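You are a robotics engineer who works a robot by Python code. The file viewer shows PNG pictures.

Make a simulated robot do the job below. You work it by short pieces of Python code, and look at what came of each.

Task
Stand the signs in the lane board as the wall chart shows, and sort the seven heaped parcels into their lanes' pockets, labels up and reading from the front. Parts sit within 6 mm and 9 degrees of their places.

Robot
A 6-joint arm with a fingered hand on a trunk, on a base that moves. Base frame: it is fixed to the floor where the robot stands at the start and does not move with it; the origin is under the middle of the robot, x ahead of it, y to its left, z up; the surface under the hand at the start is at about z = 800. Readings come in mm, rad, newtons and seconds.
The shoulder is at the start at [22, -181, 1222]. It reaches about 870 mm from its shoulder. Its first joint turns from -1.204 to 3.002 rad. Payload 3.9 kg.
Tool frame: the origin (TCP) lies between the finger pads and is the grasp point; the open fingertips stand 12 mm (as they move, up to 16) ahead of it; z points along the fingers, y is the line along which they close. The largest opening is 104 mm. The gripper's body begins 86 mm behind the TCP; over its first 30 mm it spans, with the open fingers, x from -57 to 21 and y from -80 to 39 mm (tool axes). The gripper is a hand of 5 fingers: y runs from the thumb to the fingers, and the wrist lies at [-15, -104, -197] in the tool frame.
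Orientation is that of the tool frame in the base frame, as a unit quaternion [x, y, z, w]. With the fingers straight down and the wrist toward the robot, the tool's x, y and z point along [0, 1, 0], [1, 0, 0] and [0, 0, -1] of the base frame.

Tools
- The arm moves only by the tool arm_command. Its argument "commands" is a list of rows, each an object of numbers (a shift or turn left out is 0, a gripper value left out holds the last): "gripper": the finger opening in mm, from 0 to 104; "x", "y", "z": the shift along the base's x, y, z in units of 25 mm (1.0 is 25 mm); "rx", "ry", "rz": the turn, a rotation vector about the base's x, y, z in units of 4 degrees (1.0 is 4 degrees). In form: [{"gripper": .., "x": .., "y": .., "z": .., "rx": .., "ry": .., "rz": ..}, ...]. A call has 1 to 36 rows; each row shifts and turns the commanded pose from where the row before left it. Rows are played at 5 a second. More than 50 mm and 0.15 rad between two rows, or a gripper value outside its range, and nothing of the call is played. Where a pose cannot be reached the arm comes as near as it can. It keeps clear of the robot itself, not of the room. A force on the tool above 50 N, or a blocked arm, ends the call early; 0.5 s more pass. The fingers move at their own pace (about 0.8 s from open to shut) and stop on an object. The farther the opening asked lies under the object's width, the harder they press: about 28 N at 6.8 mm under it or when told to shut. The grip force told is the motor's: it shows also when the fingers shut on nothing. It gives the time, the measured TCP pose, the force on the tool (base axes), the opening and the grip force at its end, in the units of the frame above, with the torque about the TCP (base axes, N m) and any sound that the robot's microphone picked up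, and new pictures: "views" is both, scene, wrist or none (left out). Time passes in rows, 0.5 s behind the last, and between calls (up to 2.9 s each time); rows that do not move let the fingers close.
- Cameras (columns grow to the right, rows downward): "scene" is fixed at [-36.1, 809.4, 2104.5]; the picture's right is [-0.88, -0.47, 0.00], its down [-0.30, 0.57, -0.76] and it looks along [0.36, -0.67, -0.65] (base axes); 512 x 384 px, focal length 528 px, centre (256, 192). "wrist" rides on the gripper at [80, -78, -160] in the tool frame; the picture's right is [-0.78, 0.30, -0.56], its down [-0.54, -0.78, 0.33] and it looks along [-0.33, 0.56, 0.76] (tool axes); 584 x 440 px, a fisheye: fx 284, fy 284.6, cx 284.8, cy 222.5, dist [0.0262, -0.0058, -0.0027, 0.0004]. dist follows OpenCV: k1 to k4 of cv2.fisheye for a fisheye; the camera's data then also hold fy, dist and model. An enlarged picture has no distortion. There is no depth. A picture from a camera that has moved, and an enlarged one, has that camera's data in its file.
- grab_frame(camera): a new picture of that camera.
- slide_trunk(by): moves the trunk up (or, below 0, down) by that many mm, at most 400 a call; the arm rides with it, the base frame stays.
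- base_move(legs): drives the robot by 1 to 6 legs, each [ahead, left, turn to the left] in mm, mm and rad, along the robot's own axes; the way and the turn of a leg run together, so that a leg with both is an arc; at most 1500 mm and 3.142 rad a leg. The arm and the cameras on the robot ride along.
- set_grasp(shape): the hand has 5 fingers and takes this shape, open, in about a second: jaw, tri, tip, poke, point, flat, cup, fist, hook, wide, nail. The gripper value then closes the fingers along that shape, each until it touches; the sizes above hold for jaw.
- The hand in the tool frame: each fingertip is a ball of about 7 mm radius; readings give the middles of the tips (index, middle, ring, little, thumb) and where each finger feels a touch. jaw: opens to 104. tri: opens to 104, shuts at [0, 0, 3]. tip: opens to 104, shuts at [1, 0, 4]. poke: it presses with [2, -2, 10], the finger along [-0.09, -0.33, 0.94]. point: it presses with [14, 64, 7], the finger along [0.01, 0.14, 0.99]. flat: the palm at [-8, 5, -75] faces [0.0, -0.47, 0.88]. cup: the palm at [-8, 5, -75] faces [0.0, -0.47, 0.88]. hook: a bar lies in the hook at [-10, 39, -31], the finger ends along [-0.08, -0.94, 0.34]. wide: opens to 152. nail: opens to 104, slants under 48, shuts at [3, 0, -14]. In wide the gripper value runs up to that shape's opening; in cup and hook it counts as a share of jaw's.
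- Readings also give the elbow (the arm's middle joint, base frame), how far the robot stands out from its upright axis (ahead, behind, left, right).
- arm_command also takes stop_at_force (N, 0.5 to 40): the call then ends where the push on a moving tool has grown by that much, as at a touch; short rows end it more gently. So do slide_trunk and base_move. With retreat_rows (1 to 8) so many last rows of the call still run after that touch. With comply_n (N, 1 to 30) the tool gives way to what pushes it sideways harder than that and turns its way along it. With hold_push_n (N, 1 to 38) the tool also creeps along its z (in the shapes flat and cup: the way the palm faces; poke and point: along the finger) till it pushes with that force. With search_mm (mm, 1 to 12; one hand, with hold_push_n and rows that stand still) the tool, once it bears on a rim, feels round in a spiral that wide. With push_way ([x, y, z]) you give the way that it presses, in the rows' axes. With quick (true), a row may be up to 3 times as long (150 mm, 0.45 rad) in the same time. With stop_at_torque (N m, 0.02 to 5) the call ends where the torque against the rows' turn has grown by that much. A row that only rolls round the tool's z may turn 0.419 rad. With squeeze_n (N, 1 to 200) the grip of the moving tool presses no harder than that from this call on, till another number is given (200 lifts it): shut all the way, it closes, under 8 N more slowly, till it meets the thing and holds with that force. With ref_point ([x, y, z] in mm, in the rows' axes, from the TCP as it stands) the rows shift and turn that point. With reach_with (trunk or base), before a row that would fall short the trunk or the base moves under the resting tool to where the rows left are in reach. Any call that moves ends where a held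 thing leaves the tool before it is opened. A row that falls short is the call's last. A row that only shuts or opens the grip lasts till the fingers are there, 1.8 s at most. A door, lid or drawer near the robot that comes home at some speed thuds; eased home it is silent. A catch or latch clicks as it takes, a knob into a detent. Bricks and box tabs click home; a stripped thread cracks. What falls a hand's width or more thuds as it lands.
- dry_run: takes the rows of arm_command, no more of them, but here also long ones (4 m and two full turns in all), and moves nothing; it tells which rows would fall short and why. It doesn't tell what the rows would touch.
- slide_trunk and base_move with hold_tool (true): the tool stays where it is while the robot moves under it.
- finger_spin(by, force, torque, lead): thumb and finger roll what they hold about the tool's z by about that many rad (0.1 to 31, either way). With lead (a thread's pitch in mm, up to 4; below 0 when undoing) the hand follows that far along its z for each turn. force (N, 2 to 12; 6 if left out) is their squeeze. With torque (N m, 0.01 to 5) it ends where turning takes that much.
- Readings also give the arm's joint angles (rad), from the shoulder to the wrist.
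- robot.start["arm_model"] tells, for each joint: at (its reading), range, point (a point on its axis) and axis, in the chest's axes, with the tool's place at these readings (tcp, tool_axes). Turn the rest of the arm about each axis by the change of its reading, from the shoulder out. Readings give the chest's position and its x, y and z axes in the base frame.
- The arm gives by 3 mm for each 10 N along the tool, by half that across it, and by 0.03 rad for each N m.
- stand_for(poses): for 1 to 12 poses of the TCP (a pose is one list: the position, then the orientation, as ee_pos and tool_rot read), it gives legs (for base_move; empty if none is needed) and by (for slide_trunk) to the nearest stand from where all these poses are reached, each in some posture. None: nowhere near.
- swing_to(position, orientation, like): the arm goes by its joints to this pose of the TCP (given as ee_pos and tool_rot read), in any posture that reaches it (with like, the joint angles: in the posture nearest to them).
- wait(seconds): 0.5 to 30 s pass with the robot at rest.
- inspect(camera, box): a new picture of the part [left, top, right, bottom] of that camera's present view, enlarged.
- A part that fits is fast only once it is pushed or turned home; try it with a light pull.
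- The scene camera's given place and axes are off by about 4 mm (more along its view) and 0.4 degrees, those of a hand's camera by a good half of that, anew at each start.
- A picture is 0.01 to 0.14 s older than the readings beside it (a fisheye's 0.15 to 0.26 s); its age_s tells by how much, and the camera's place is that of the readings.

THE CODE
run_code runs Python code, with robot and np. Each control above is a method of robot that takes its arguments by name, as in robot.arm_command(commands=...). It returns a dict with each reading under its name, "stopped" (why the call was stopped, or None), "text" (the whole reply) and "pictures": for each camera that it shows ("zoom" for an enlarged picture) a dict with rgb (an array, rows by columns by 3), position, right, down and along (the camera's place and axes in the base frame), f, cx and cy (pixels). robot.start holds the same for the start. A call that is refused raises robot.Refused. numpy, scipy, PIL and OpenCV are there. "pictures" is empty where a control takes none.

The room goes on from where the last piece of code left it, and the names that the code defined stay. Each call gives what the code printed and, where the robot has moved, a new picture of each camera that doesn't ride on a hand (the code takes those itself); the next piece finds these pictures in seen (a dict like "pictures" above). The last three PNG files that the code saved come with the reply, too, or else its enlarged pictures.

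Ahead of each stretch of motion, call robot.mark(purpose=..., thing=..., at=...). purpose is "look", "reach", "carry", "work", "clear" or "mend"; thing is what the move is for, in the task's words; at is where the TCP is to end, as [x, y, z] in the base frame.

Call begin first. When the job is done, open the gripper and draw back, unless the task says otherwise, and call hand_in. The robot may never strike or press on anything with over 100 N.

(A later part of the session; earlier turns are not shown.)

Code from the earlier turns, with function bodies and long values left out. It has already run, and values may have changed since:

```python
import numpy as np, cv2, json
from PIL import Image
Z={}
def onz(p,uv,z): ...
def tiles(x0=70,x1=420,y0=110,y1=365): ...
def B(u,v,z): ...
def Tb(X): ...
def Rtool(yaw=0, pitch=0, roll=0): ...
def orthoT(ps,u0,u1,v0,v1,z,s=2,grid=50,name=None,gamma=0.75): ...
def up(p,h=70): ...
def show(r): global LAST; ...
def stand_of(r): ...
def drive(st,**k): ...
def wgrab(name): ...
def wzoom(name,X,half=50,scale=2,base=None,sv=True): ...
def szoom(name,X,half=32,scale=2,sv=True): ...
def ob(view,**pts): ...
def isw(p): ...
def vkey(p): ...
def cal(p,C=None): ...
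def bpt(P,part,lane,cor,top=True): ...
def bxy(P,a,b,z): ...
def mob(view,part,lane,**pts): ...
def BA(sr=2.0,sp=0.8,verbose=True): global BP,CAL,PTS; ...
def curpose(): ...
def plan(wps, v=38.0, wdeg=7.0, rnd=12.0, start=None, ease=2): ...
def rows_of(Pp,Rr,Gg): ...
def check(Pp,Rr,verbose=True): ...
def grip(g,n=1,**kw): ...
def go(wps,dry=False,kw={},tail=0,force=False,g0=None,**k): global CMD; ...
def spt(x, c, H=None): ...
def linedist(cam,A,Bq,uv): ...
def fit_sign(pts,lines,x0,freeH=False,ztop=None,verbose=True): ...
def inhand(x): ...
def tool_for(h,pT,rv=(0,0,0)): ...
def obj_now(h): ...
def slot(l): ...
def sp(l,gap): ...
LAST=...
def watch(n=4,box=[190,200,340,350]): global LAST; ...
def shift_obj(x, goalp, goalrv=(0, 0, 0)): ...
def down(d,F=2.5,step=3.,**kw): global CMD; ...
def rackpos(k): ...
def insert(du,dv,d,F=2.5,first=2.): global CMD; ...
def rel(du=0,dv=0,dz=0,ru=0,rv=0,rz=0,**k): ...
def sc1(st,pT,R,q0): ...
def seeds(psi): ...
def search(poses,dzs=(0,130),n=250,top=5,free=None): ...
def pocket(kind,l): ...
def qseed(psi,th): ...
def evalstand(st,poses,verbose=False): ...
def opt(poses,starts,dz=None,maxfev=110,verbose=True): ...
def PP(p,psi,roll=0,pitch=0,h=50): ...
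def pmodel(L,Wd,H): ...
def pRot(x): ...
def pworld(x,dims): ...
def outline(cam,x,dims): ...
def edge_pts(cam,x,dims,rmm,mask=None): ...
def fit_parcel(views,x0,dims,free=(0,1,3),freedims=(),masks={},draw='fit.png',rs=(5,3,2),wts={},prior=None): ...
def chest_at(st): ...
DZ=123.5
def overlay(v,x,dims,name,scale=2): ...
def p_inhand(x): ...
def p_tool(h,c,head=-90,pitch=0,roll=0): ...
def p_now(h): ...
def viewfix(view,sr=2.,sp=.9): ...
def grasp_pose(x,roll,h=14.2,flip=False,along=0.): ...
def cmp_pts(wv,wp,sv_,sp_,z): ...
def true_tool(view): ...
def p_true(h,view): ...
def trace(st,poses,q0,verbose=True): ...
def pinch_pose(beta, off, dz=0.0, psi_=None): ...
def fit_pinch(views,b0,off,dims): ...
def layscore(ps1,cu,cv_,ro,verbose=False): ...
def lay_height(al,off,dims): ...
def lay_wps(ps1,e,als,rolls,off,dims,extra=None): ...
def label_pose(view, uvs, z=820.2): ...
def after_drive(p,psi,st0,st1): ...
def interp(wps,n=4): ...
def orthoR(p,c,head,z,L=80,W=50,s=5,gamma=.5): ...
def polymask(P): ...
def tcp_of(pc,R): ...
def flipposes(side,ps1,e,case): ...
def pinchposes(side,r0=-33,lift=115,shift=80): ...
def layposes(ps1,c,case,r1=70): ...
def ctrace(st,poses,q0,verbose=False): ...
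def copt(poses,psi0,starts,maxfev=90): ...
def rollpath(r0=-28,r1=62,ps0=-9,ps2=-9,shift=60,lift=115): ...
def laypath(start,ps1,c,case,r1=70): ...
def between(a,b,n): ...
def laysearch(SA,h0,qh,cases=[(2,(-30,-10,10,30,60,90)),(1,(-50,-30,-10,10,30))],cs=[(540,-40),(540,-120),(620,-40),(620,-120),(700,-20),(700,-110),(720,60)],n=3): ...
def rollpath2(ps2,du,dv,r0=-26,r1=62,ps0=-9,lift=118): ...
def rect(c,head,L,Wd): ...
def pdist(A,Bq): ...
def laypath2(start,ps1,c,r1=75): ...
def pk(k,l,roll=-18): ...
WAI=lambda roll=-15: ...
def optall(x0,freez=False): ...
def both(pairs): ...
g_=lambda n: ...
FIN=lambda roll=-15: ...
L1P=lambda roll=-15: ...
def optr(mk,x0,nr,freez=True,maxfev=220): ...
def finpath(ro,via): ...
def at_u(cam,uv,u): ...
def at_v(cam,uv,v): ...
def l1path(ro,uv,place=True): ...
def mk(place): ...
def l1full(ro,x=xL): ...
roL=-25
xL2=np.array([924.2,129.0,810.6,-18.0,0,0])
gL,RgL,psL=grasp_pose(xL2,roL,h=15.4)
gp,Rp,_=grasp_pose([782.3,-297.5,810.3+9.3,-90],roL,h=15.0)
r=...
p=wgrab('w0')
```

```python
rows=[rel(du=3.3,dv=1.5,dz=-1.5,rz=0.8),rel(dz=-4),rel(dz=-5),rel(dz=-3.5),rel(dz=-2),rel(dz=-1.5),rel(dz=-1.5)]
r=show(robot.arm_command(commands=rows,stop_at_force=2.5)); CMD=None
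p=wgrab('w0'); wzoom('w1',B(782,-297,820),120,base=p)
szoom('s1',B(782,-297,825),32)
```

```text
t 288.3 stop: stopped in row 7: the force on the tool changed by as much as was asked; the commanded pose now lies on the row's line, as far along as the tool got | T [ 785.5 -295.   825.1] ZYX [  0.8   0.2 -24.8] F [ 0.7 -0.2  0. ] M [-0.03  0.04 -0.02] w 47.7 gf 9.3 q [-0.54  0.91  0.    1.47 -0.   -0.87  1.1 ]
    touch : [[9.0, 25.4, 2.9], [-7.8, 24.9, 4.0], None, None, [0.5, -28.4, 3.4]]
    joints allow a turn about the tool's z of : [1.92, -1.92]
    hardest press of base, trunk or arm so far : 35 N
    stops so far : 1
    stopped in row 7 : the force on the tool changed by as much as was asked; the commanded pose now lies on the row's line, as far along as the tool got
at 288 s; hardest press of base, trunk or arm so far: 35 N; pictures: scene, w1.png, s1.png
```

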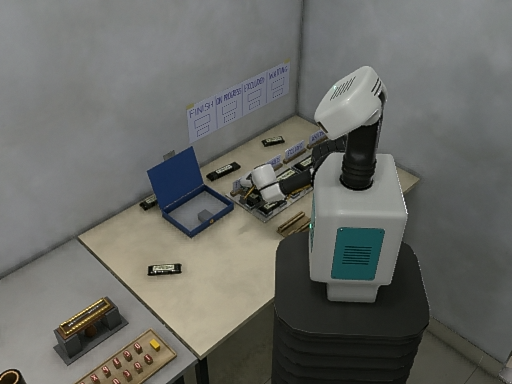

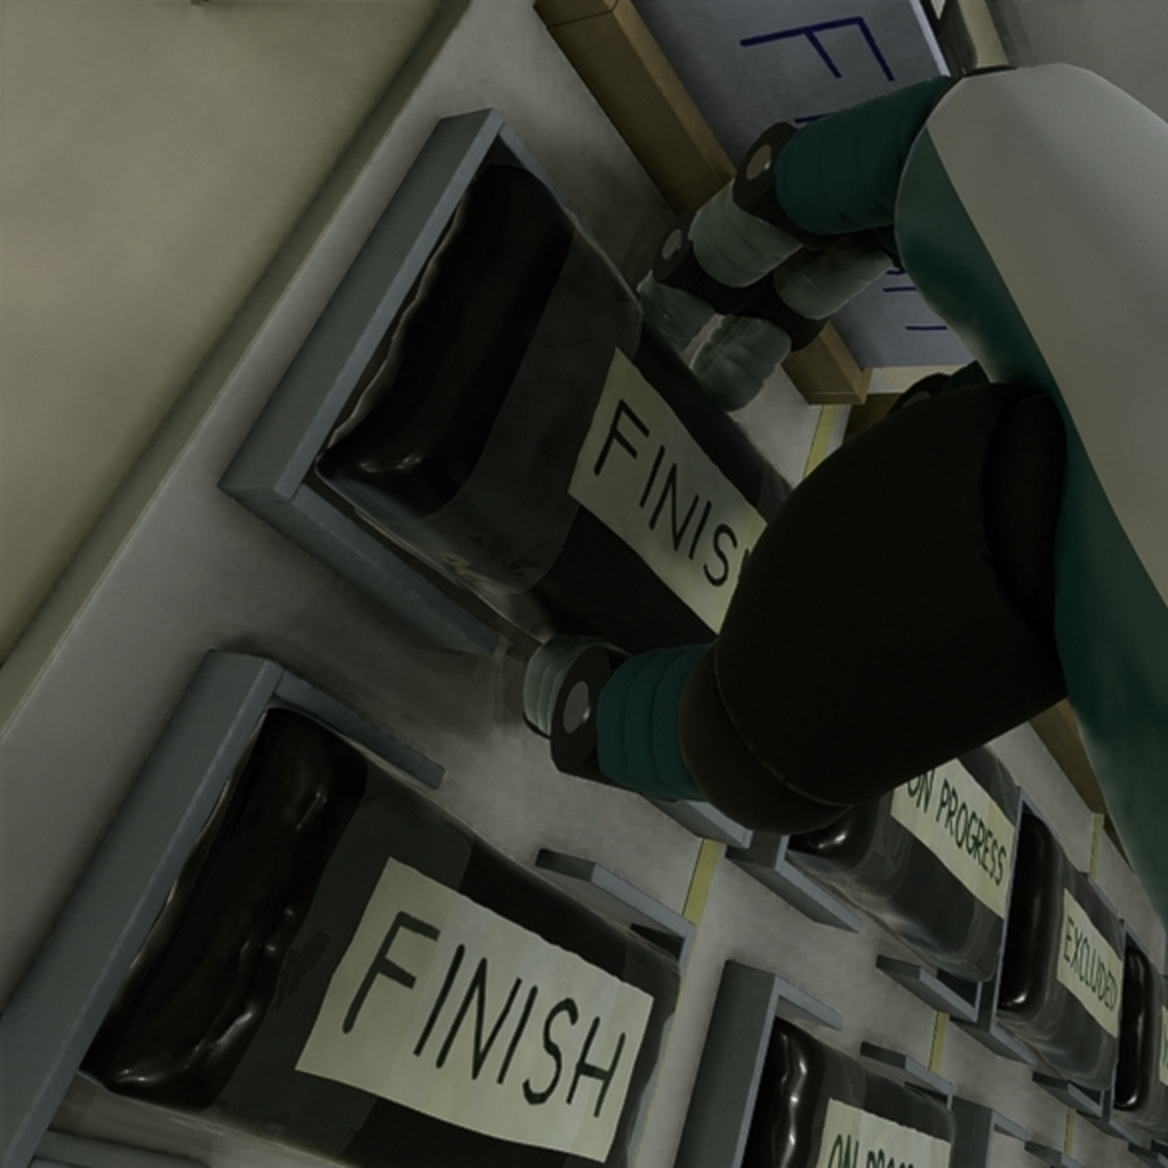

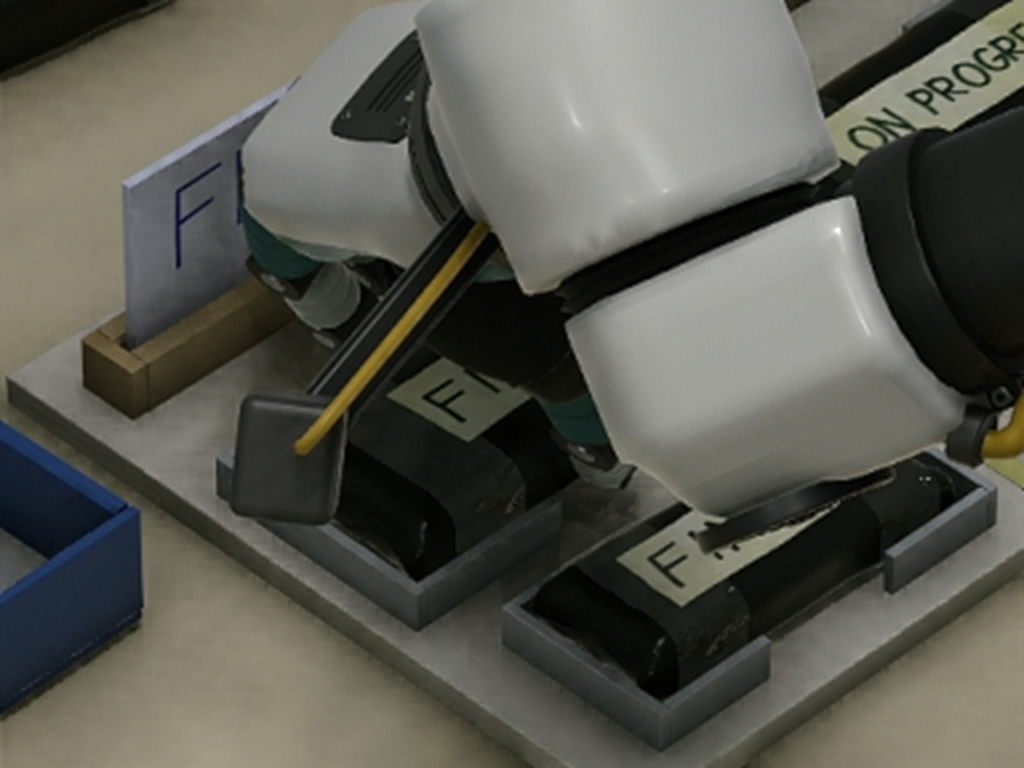

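```python
pc0,Rc0=curpose(); st=stand_of(LAST)
wp=[(pc0,0.8,-25),(up(pc0,32),0.8,-25),((765,-235,892),4,-25)]
ss,_=ctrace((*st[:3],DZ),interp(wp,3),LAST['joint angles']); print(np.round(ss,1))
robot.mark(purpose='clear',thing='FINISH big parcel',at=list(map(float,B(485,-235,892))))
r=grip(60,2)
r=go([(wp[1][0],Rc0,None,22),(wp[2][0],Rtool(4,0,-25),75)])
if r and not r['stopped']:
    r=drive((st[0]-280,st[1],st[2])); CMD=None
print(LAST['text'])
szoom('f1',B(775,-370,825),48); szoom('f2',B(775,-660,825),44)
```

```text
[2.7 2.4 2.  1.6 1.1 0.7 0.2]
t 289.8 stop: None | T [ 785.  -295.3  824.7] ZYX [  0.7   0.1 -24.9] F [0.5 0.1 0.4] M [ 0.02 -0.04 -0.01] w 61.7 gf 0.0 q [-0.54  0.91  0.    1.47 -0.   -0.87  1.1 ]
    mean force : [-0.32, -0.02, 0.69]
    touch : [[12.9, 42.0, 11.9], None, None, None, None]
    joints allow a turn about the tool's z of : [1.92, -1.92]
    hardest press of base, trunk or arm so far : 35 N
    stops so far : 1
[[8.6, 39.2, 3.8], [-7.6, 37.8, 3.2], [-25.2, -6.2, -57.3], [-36.3, -8.1, -62.2], [-0.2, -39.0, 2.5]]
rows 5 margin 0.39 sv 24 err 0.2 elbow z 1153 q [-0.76  1.17  0.    1.82  0.08 -1.07  1.33]
t 291.2 stop: None | T [ 765.2 -234.4  892.9] ZYX [  4.2  -0.1 -25. ] F [-0.2 -0.2  0.1] M [ 0.02 -0.   -0.03] w 75.7 gf 0.1 q [-0.83  1.25  0.    1.84  0.08 -1.04  1.43]
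    joints allow a turn about the tool's z of : [1.745, 0.0]
    hardest press of base, trunk or arm so far : 35 N
    stops so far : 1
t 294.0 stop: None | T [ 484.4 -237.5  892.4] ZYX [  3.9  -0.1 -24.9] F [ 0.2  0.7 -0.2] M [-0.   -0.02  0.03] w 75.8 gf 0.0 q [-0.83  1.25  0.    1.83  0.08 -1.04  1.42]
    hardest press of base, trunk or arm so far : 35 N
    stops so far : 1
stand [-102.7   35.5   42.6  123.4] want (np.float64(-99.59547569245245), np.float64(34.947497898526116), np.float64(42.66743876526931))
t: 294.0
ee_pos: [391.2, -371.5, 892.4]
tool_rot: [0.767, 0.604, -0.169, 0.134]
wrist_force: [0.4, 0.6, -0.2]
moment: [-0.01, -0.02, 0.03]
width: 75.8
finger_force: 0.0
shape: tri
fingertips: [[9.2, 44.0, 3.2], [-8.2, 43.8, 4.6], [-24.7, -7.4, -56.4], [-36.3, -8.1, -62.2], [0.1, -45.1, 3.8]]
joint angles: [-0.829, 1.246, 0.0, 1.834, 0.084, -1.045, 1.424]
elbow: [81.1, -405.1, 1251.7]
trunk travel left (down, up): [-450.0, 8.0]
robot x, y, heading: [-87.4, 64.6, 0.439]
stands out: [314.0, 309.0, 284.0, 645.0]
chest position: [-109.9, 46.0, 1346.2]
chest axes: [[0.907, 0.4211, 0.0005], [-0.4211, 0.907, 0.004], [0.0013, -0.0038, 1.0]]
hardest press of base, trunk or arm so far: 35 N
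stops so far: 1
at 294 s; hardest press of base, trunk or arm so far: 35 N; pictures: scene, f1.png, f2.png
```

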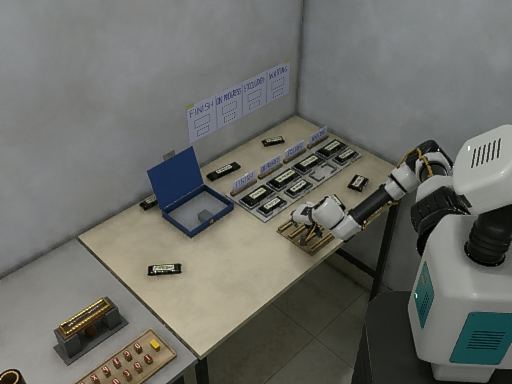

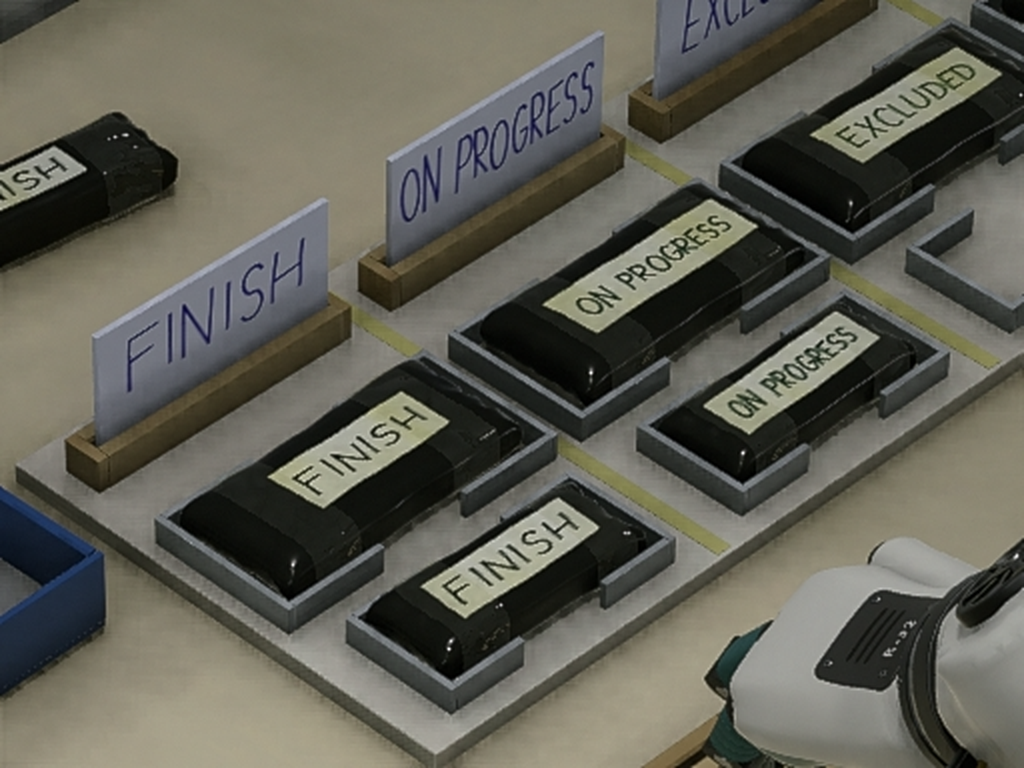

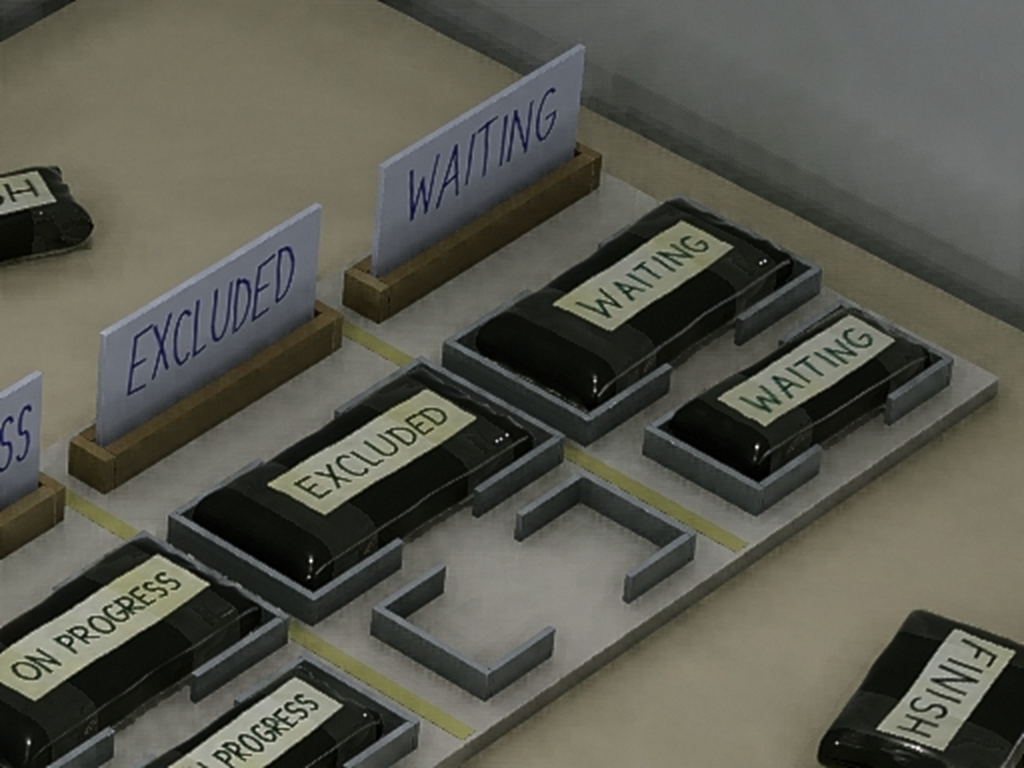

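```python
L_={('big',1):('f1',[(268,476),(322,508),(401,390),(449,422)]),('sm',1):('f1',[(421,586),(467,618),(558,499),(599,528)]),
('big',2):('f1',[(544,304),(595,333),(709,198),(757,226)]),('sm',2):('f1',[(704,404),(749,432),(836,310),(879,336)]),
('big',3):('f2',[(267,482),(324,515),(427,387),(477,418)]),('big',4):('f2',[(554,302),(610,331),(681,220),(734,247)]),('sm',4):('f2',[(717,396),(764,426),(850,315),(895,339)])}
for (k,l),(v,uv) in L_.items():
    P=np.array([Tb(onz(cal(Z[v]),np.array(a)/2,829.2)) for a in uv]); c=P.mean(0); d=P[2]+P[3]-P[0]-P[1]; pk_=pocket(k,l)
    cen=c[:2]+(np.array([-0.3,5.2]) if k=='big' else np.array([0,1.3]))
    print(k,l,'off (u,v)',(cen-pk_[:2]).round(1),'dist',np.linalg.norm(cen-pk_[:2]).round(1),'turn',round(np.degrees(np.arctan2(d[1],d[0]))+90,1))
for l,(v,a,b) in enumerate([('f1',(93,335),(326,199)),('f1',(387,157),(602,32)),('f2',(101,331),(319,204)),('f2',(379,165),(582,45))],1):
    A=Tb(onz(cal(Z[v]),np.array(a)/2,871)); Bq=Tb(onz(cal(Z[v]),np.array(b)/2,871)); m=(A+Bq)/2
    print('sign',l,'top mid',m.round(1),'dv',round(m[1]-pocket('big',l)[1],1),'len',np.linalg.norm(A-Bq).round(1),'turn',round(np.degrees(np.arctan2((Bq-A)[1],(Bq-A)[0]))+90,1))
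Tl=[cal(t) for t in tiles(x0=220,x1=380,y0=115,y1=240)]
o=orthoT(Tl,660,890,-820,-210,826,s=2.4,grid=0,name='final.png',gamma=.6)
a=np.asarray(robot.start['pictures']['scene']['rgb']).astype(np.uint8); b=np.asarray(robot.grab_frame(camera='scene')['pictures']['scene']['rgb']).astype(np.uint8)
Image.fromarray(cv2.resize(np.hstack([a[100:384,0:430],b[100:384,0:430]]),None,fx=2,fy=2,interpolation=cv2.INTER_CUBIC)).save('ab.png')
```

```text
big 1 off (u,v) [3.  0.8] dist 3.1 turn 1.1
sm 1 off (u,v) [1.1 0.4] dist 1.2 turn -0.3
big 2 off (u,v) [ 2.2 -3.2] dist 3.9 turn 0.6
sm 2 off (u,v) [1.3 1.4] dist 1.9 turn 2.3
big 3 off (u,v) [1.3 0.7] dist 1.5 turn -1.0
big 4 off (u,v) [ 2.3 -3.5] dist 4.2 turn 0.9
sm 4 off (u,v) [ 1.3 -3.4] dist 3.7 turn -1.1
sign 1 top mid [ 857.9 -299.2  871. ] dv -2.0 len 111.6 turn -0.8
sign 2 top mid [ 858.5 -443.5  871. ] dv -1.4 len 110.9 turn -0.9
sign 3 top mid [ 858.7 -586.9  871. ] dv -0.1 len 111.0 turn -0.8
sign 4 top mid [ 858.8 -731.9  871. ] dv -0.4 len 111.9 turn -0.4
at 294 s; hardest press of base, trunk or arm so far: 35 N; pictures: final.png, ab.png
```

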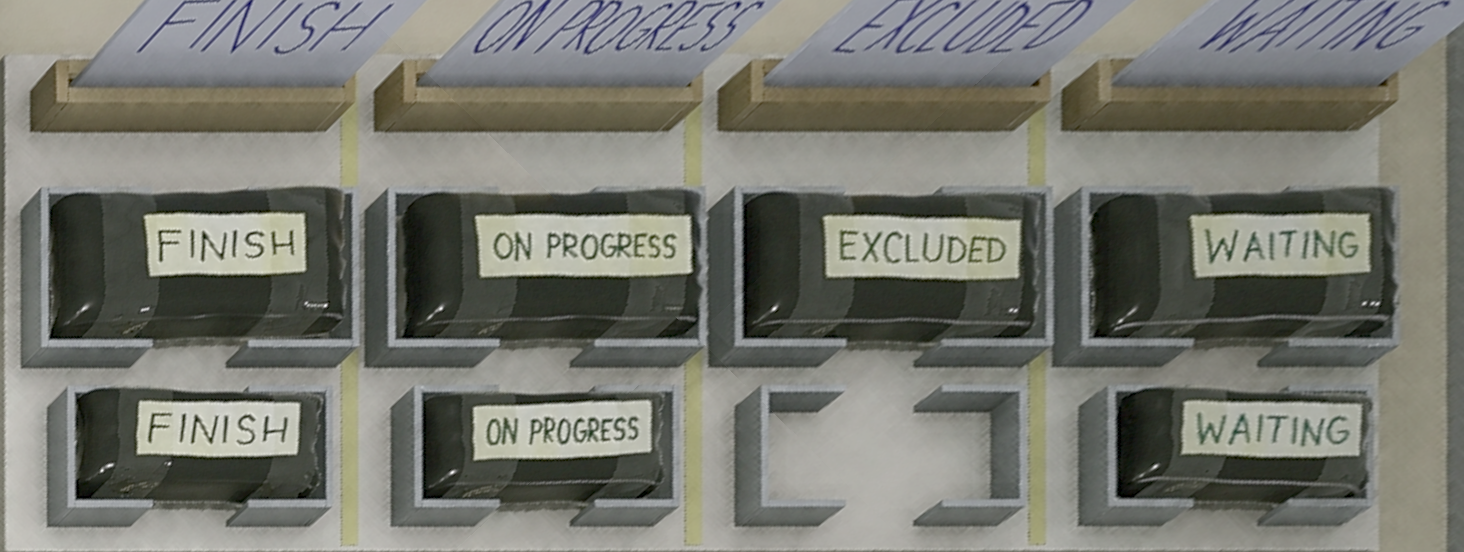

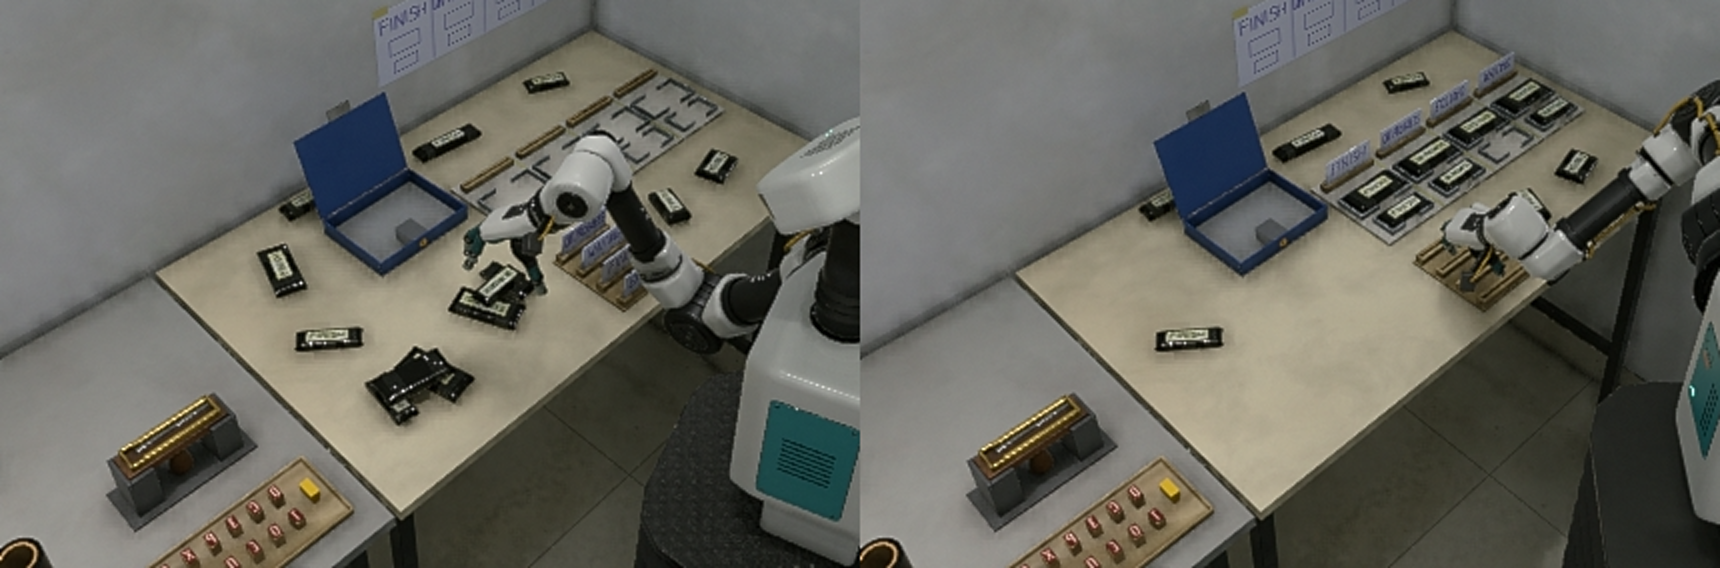

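Request:
hand_in()

```text
Handed in.
```

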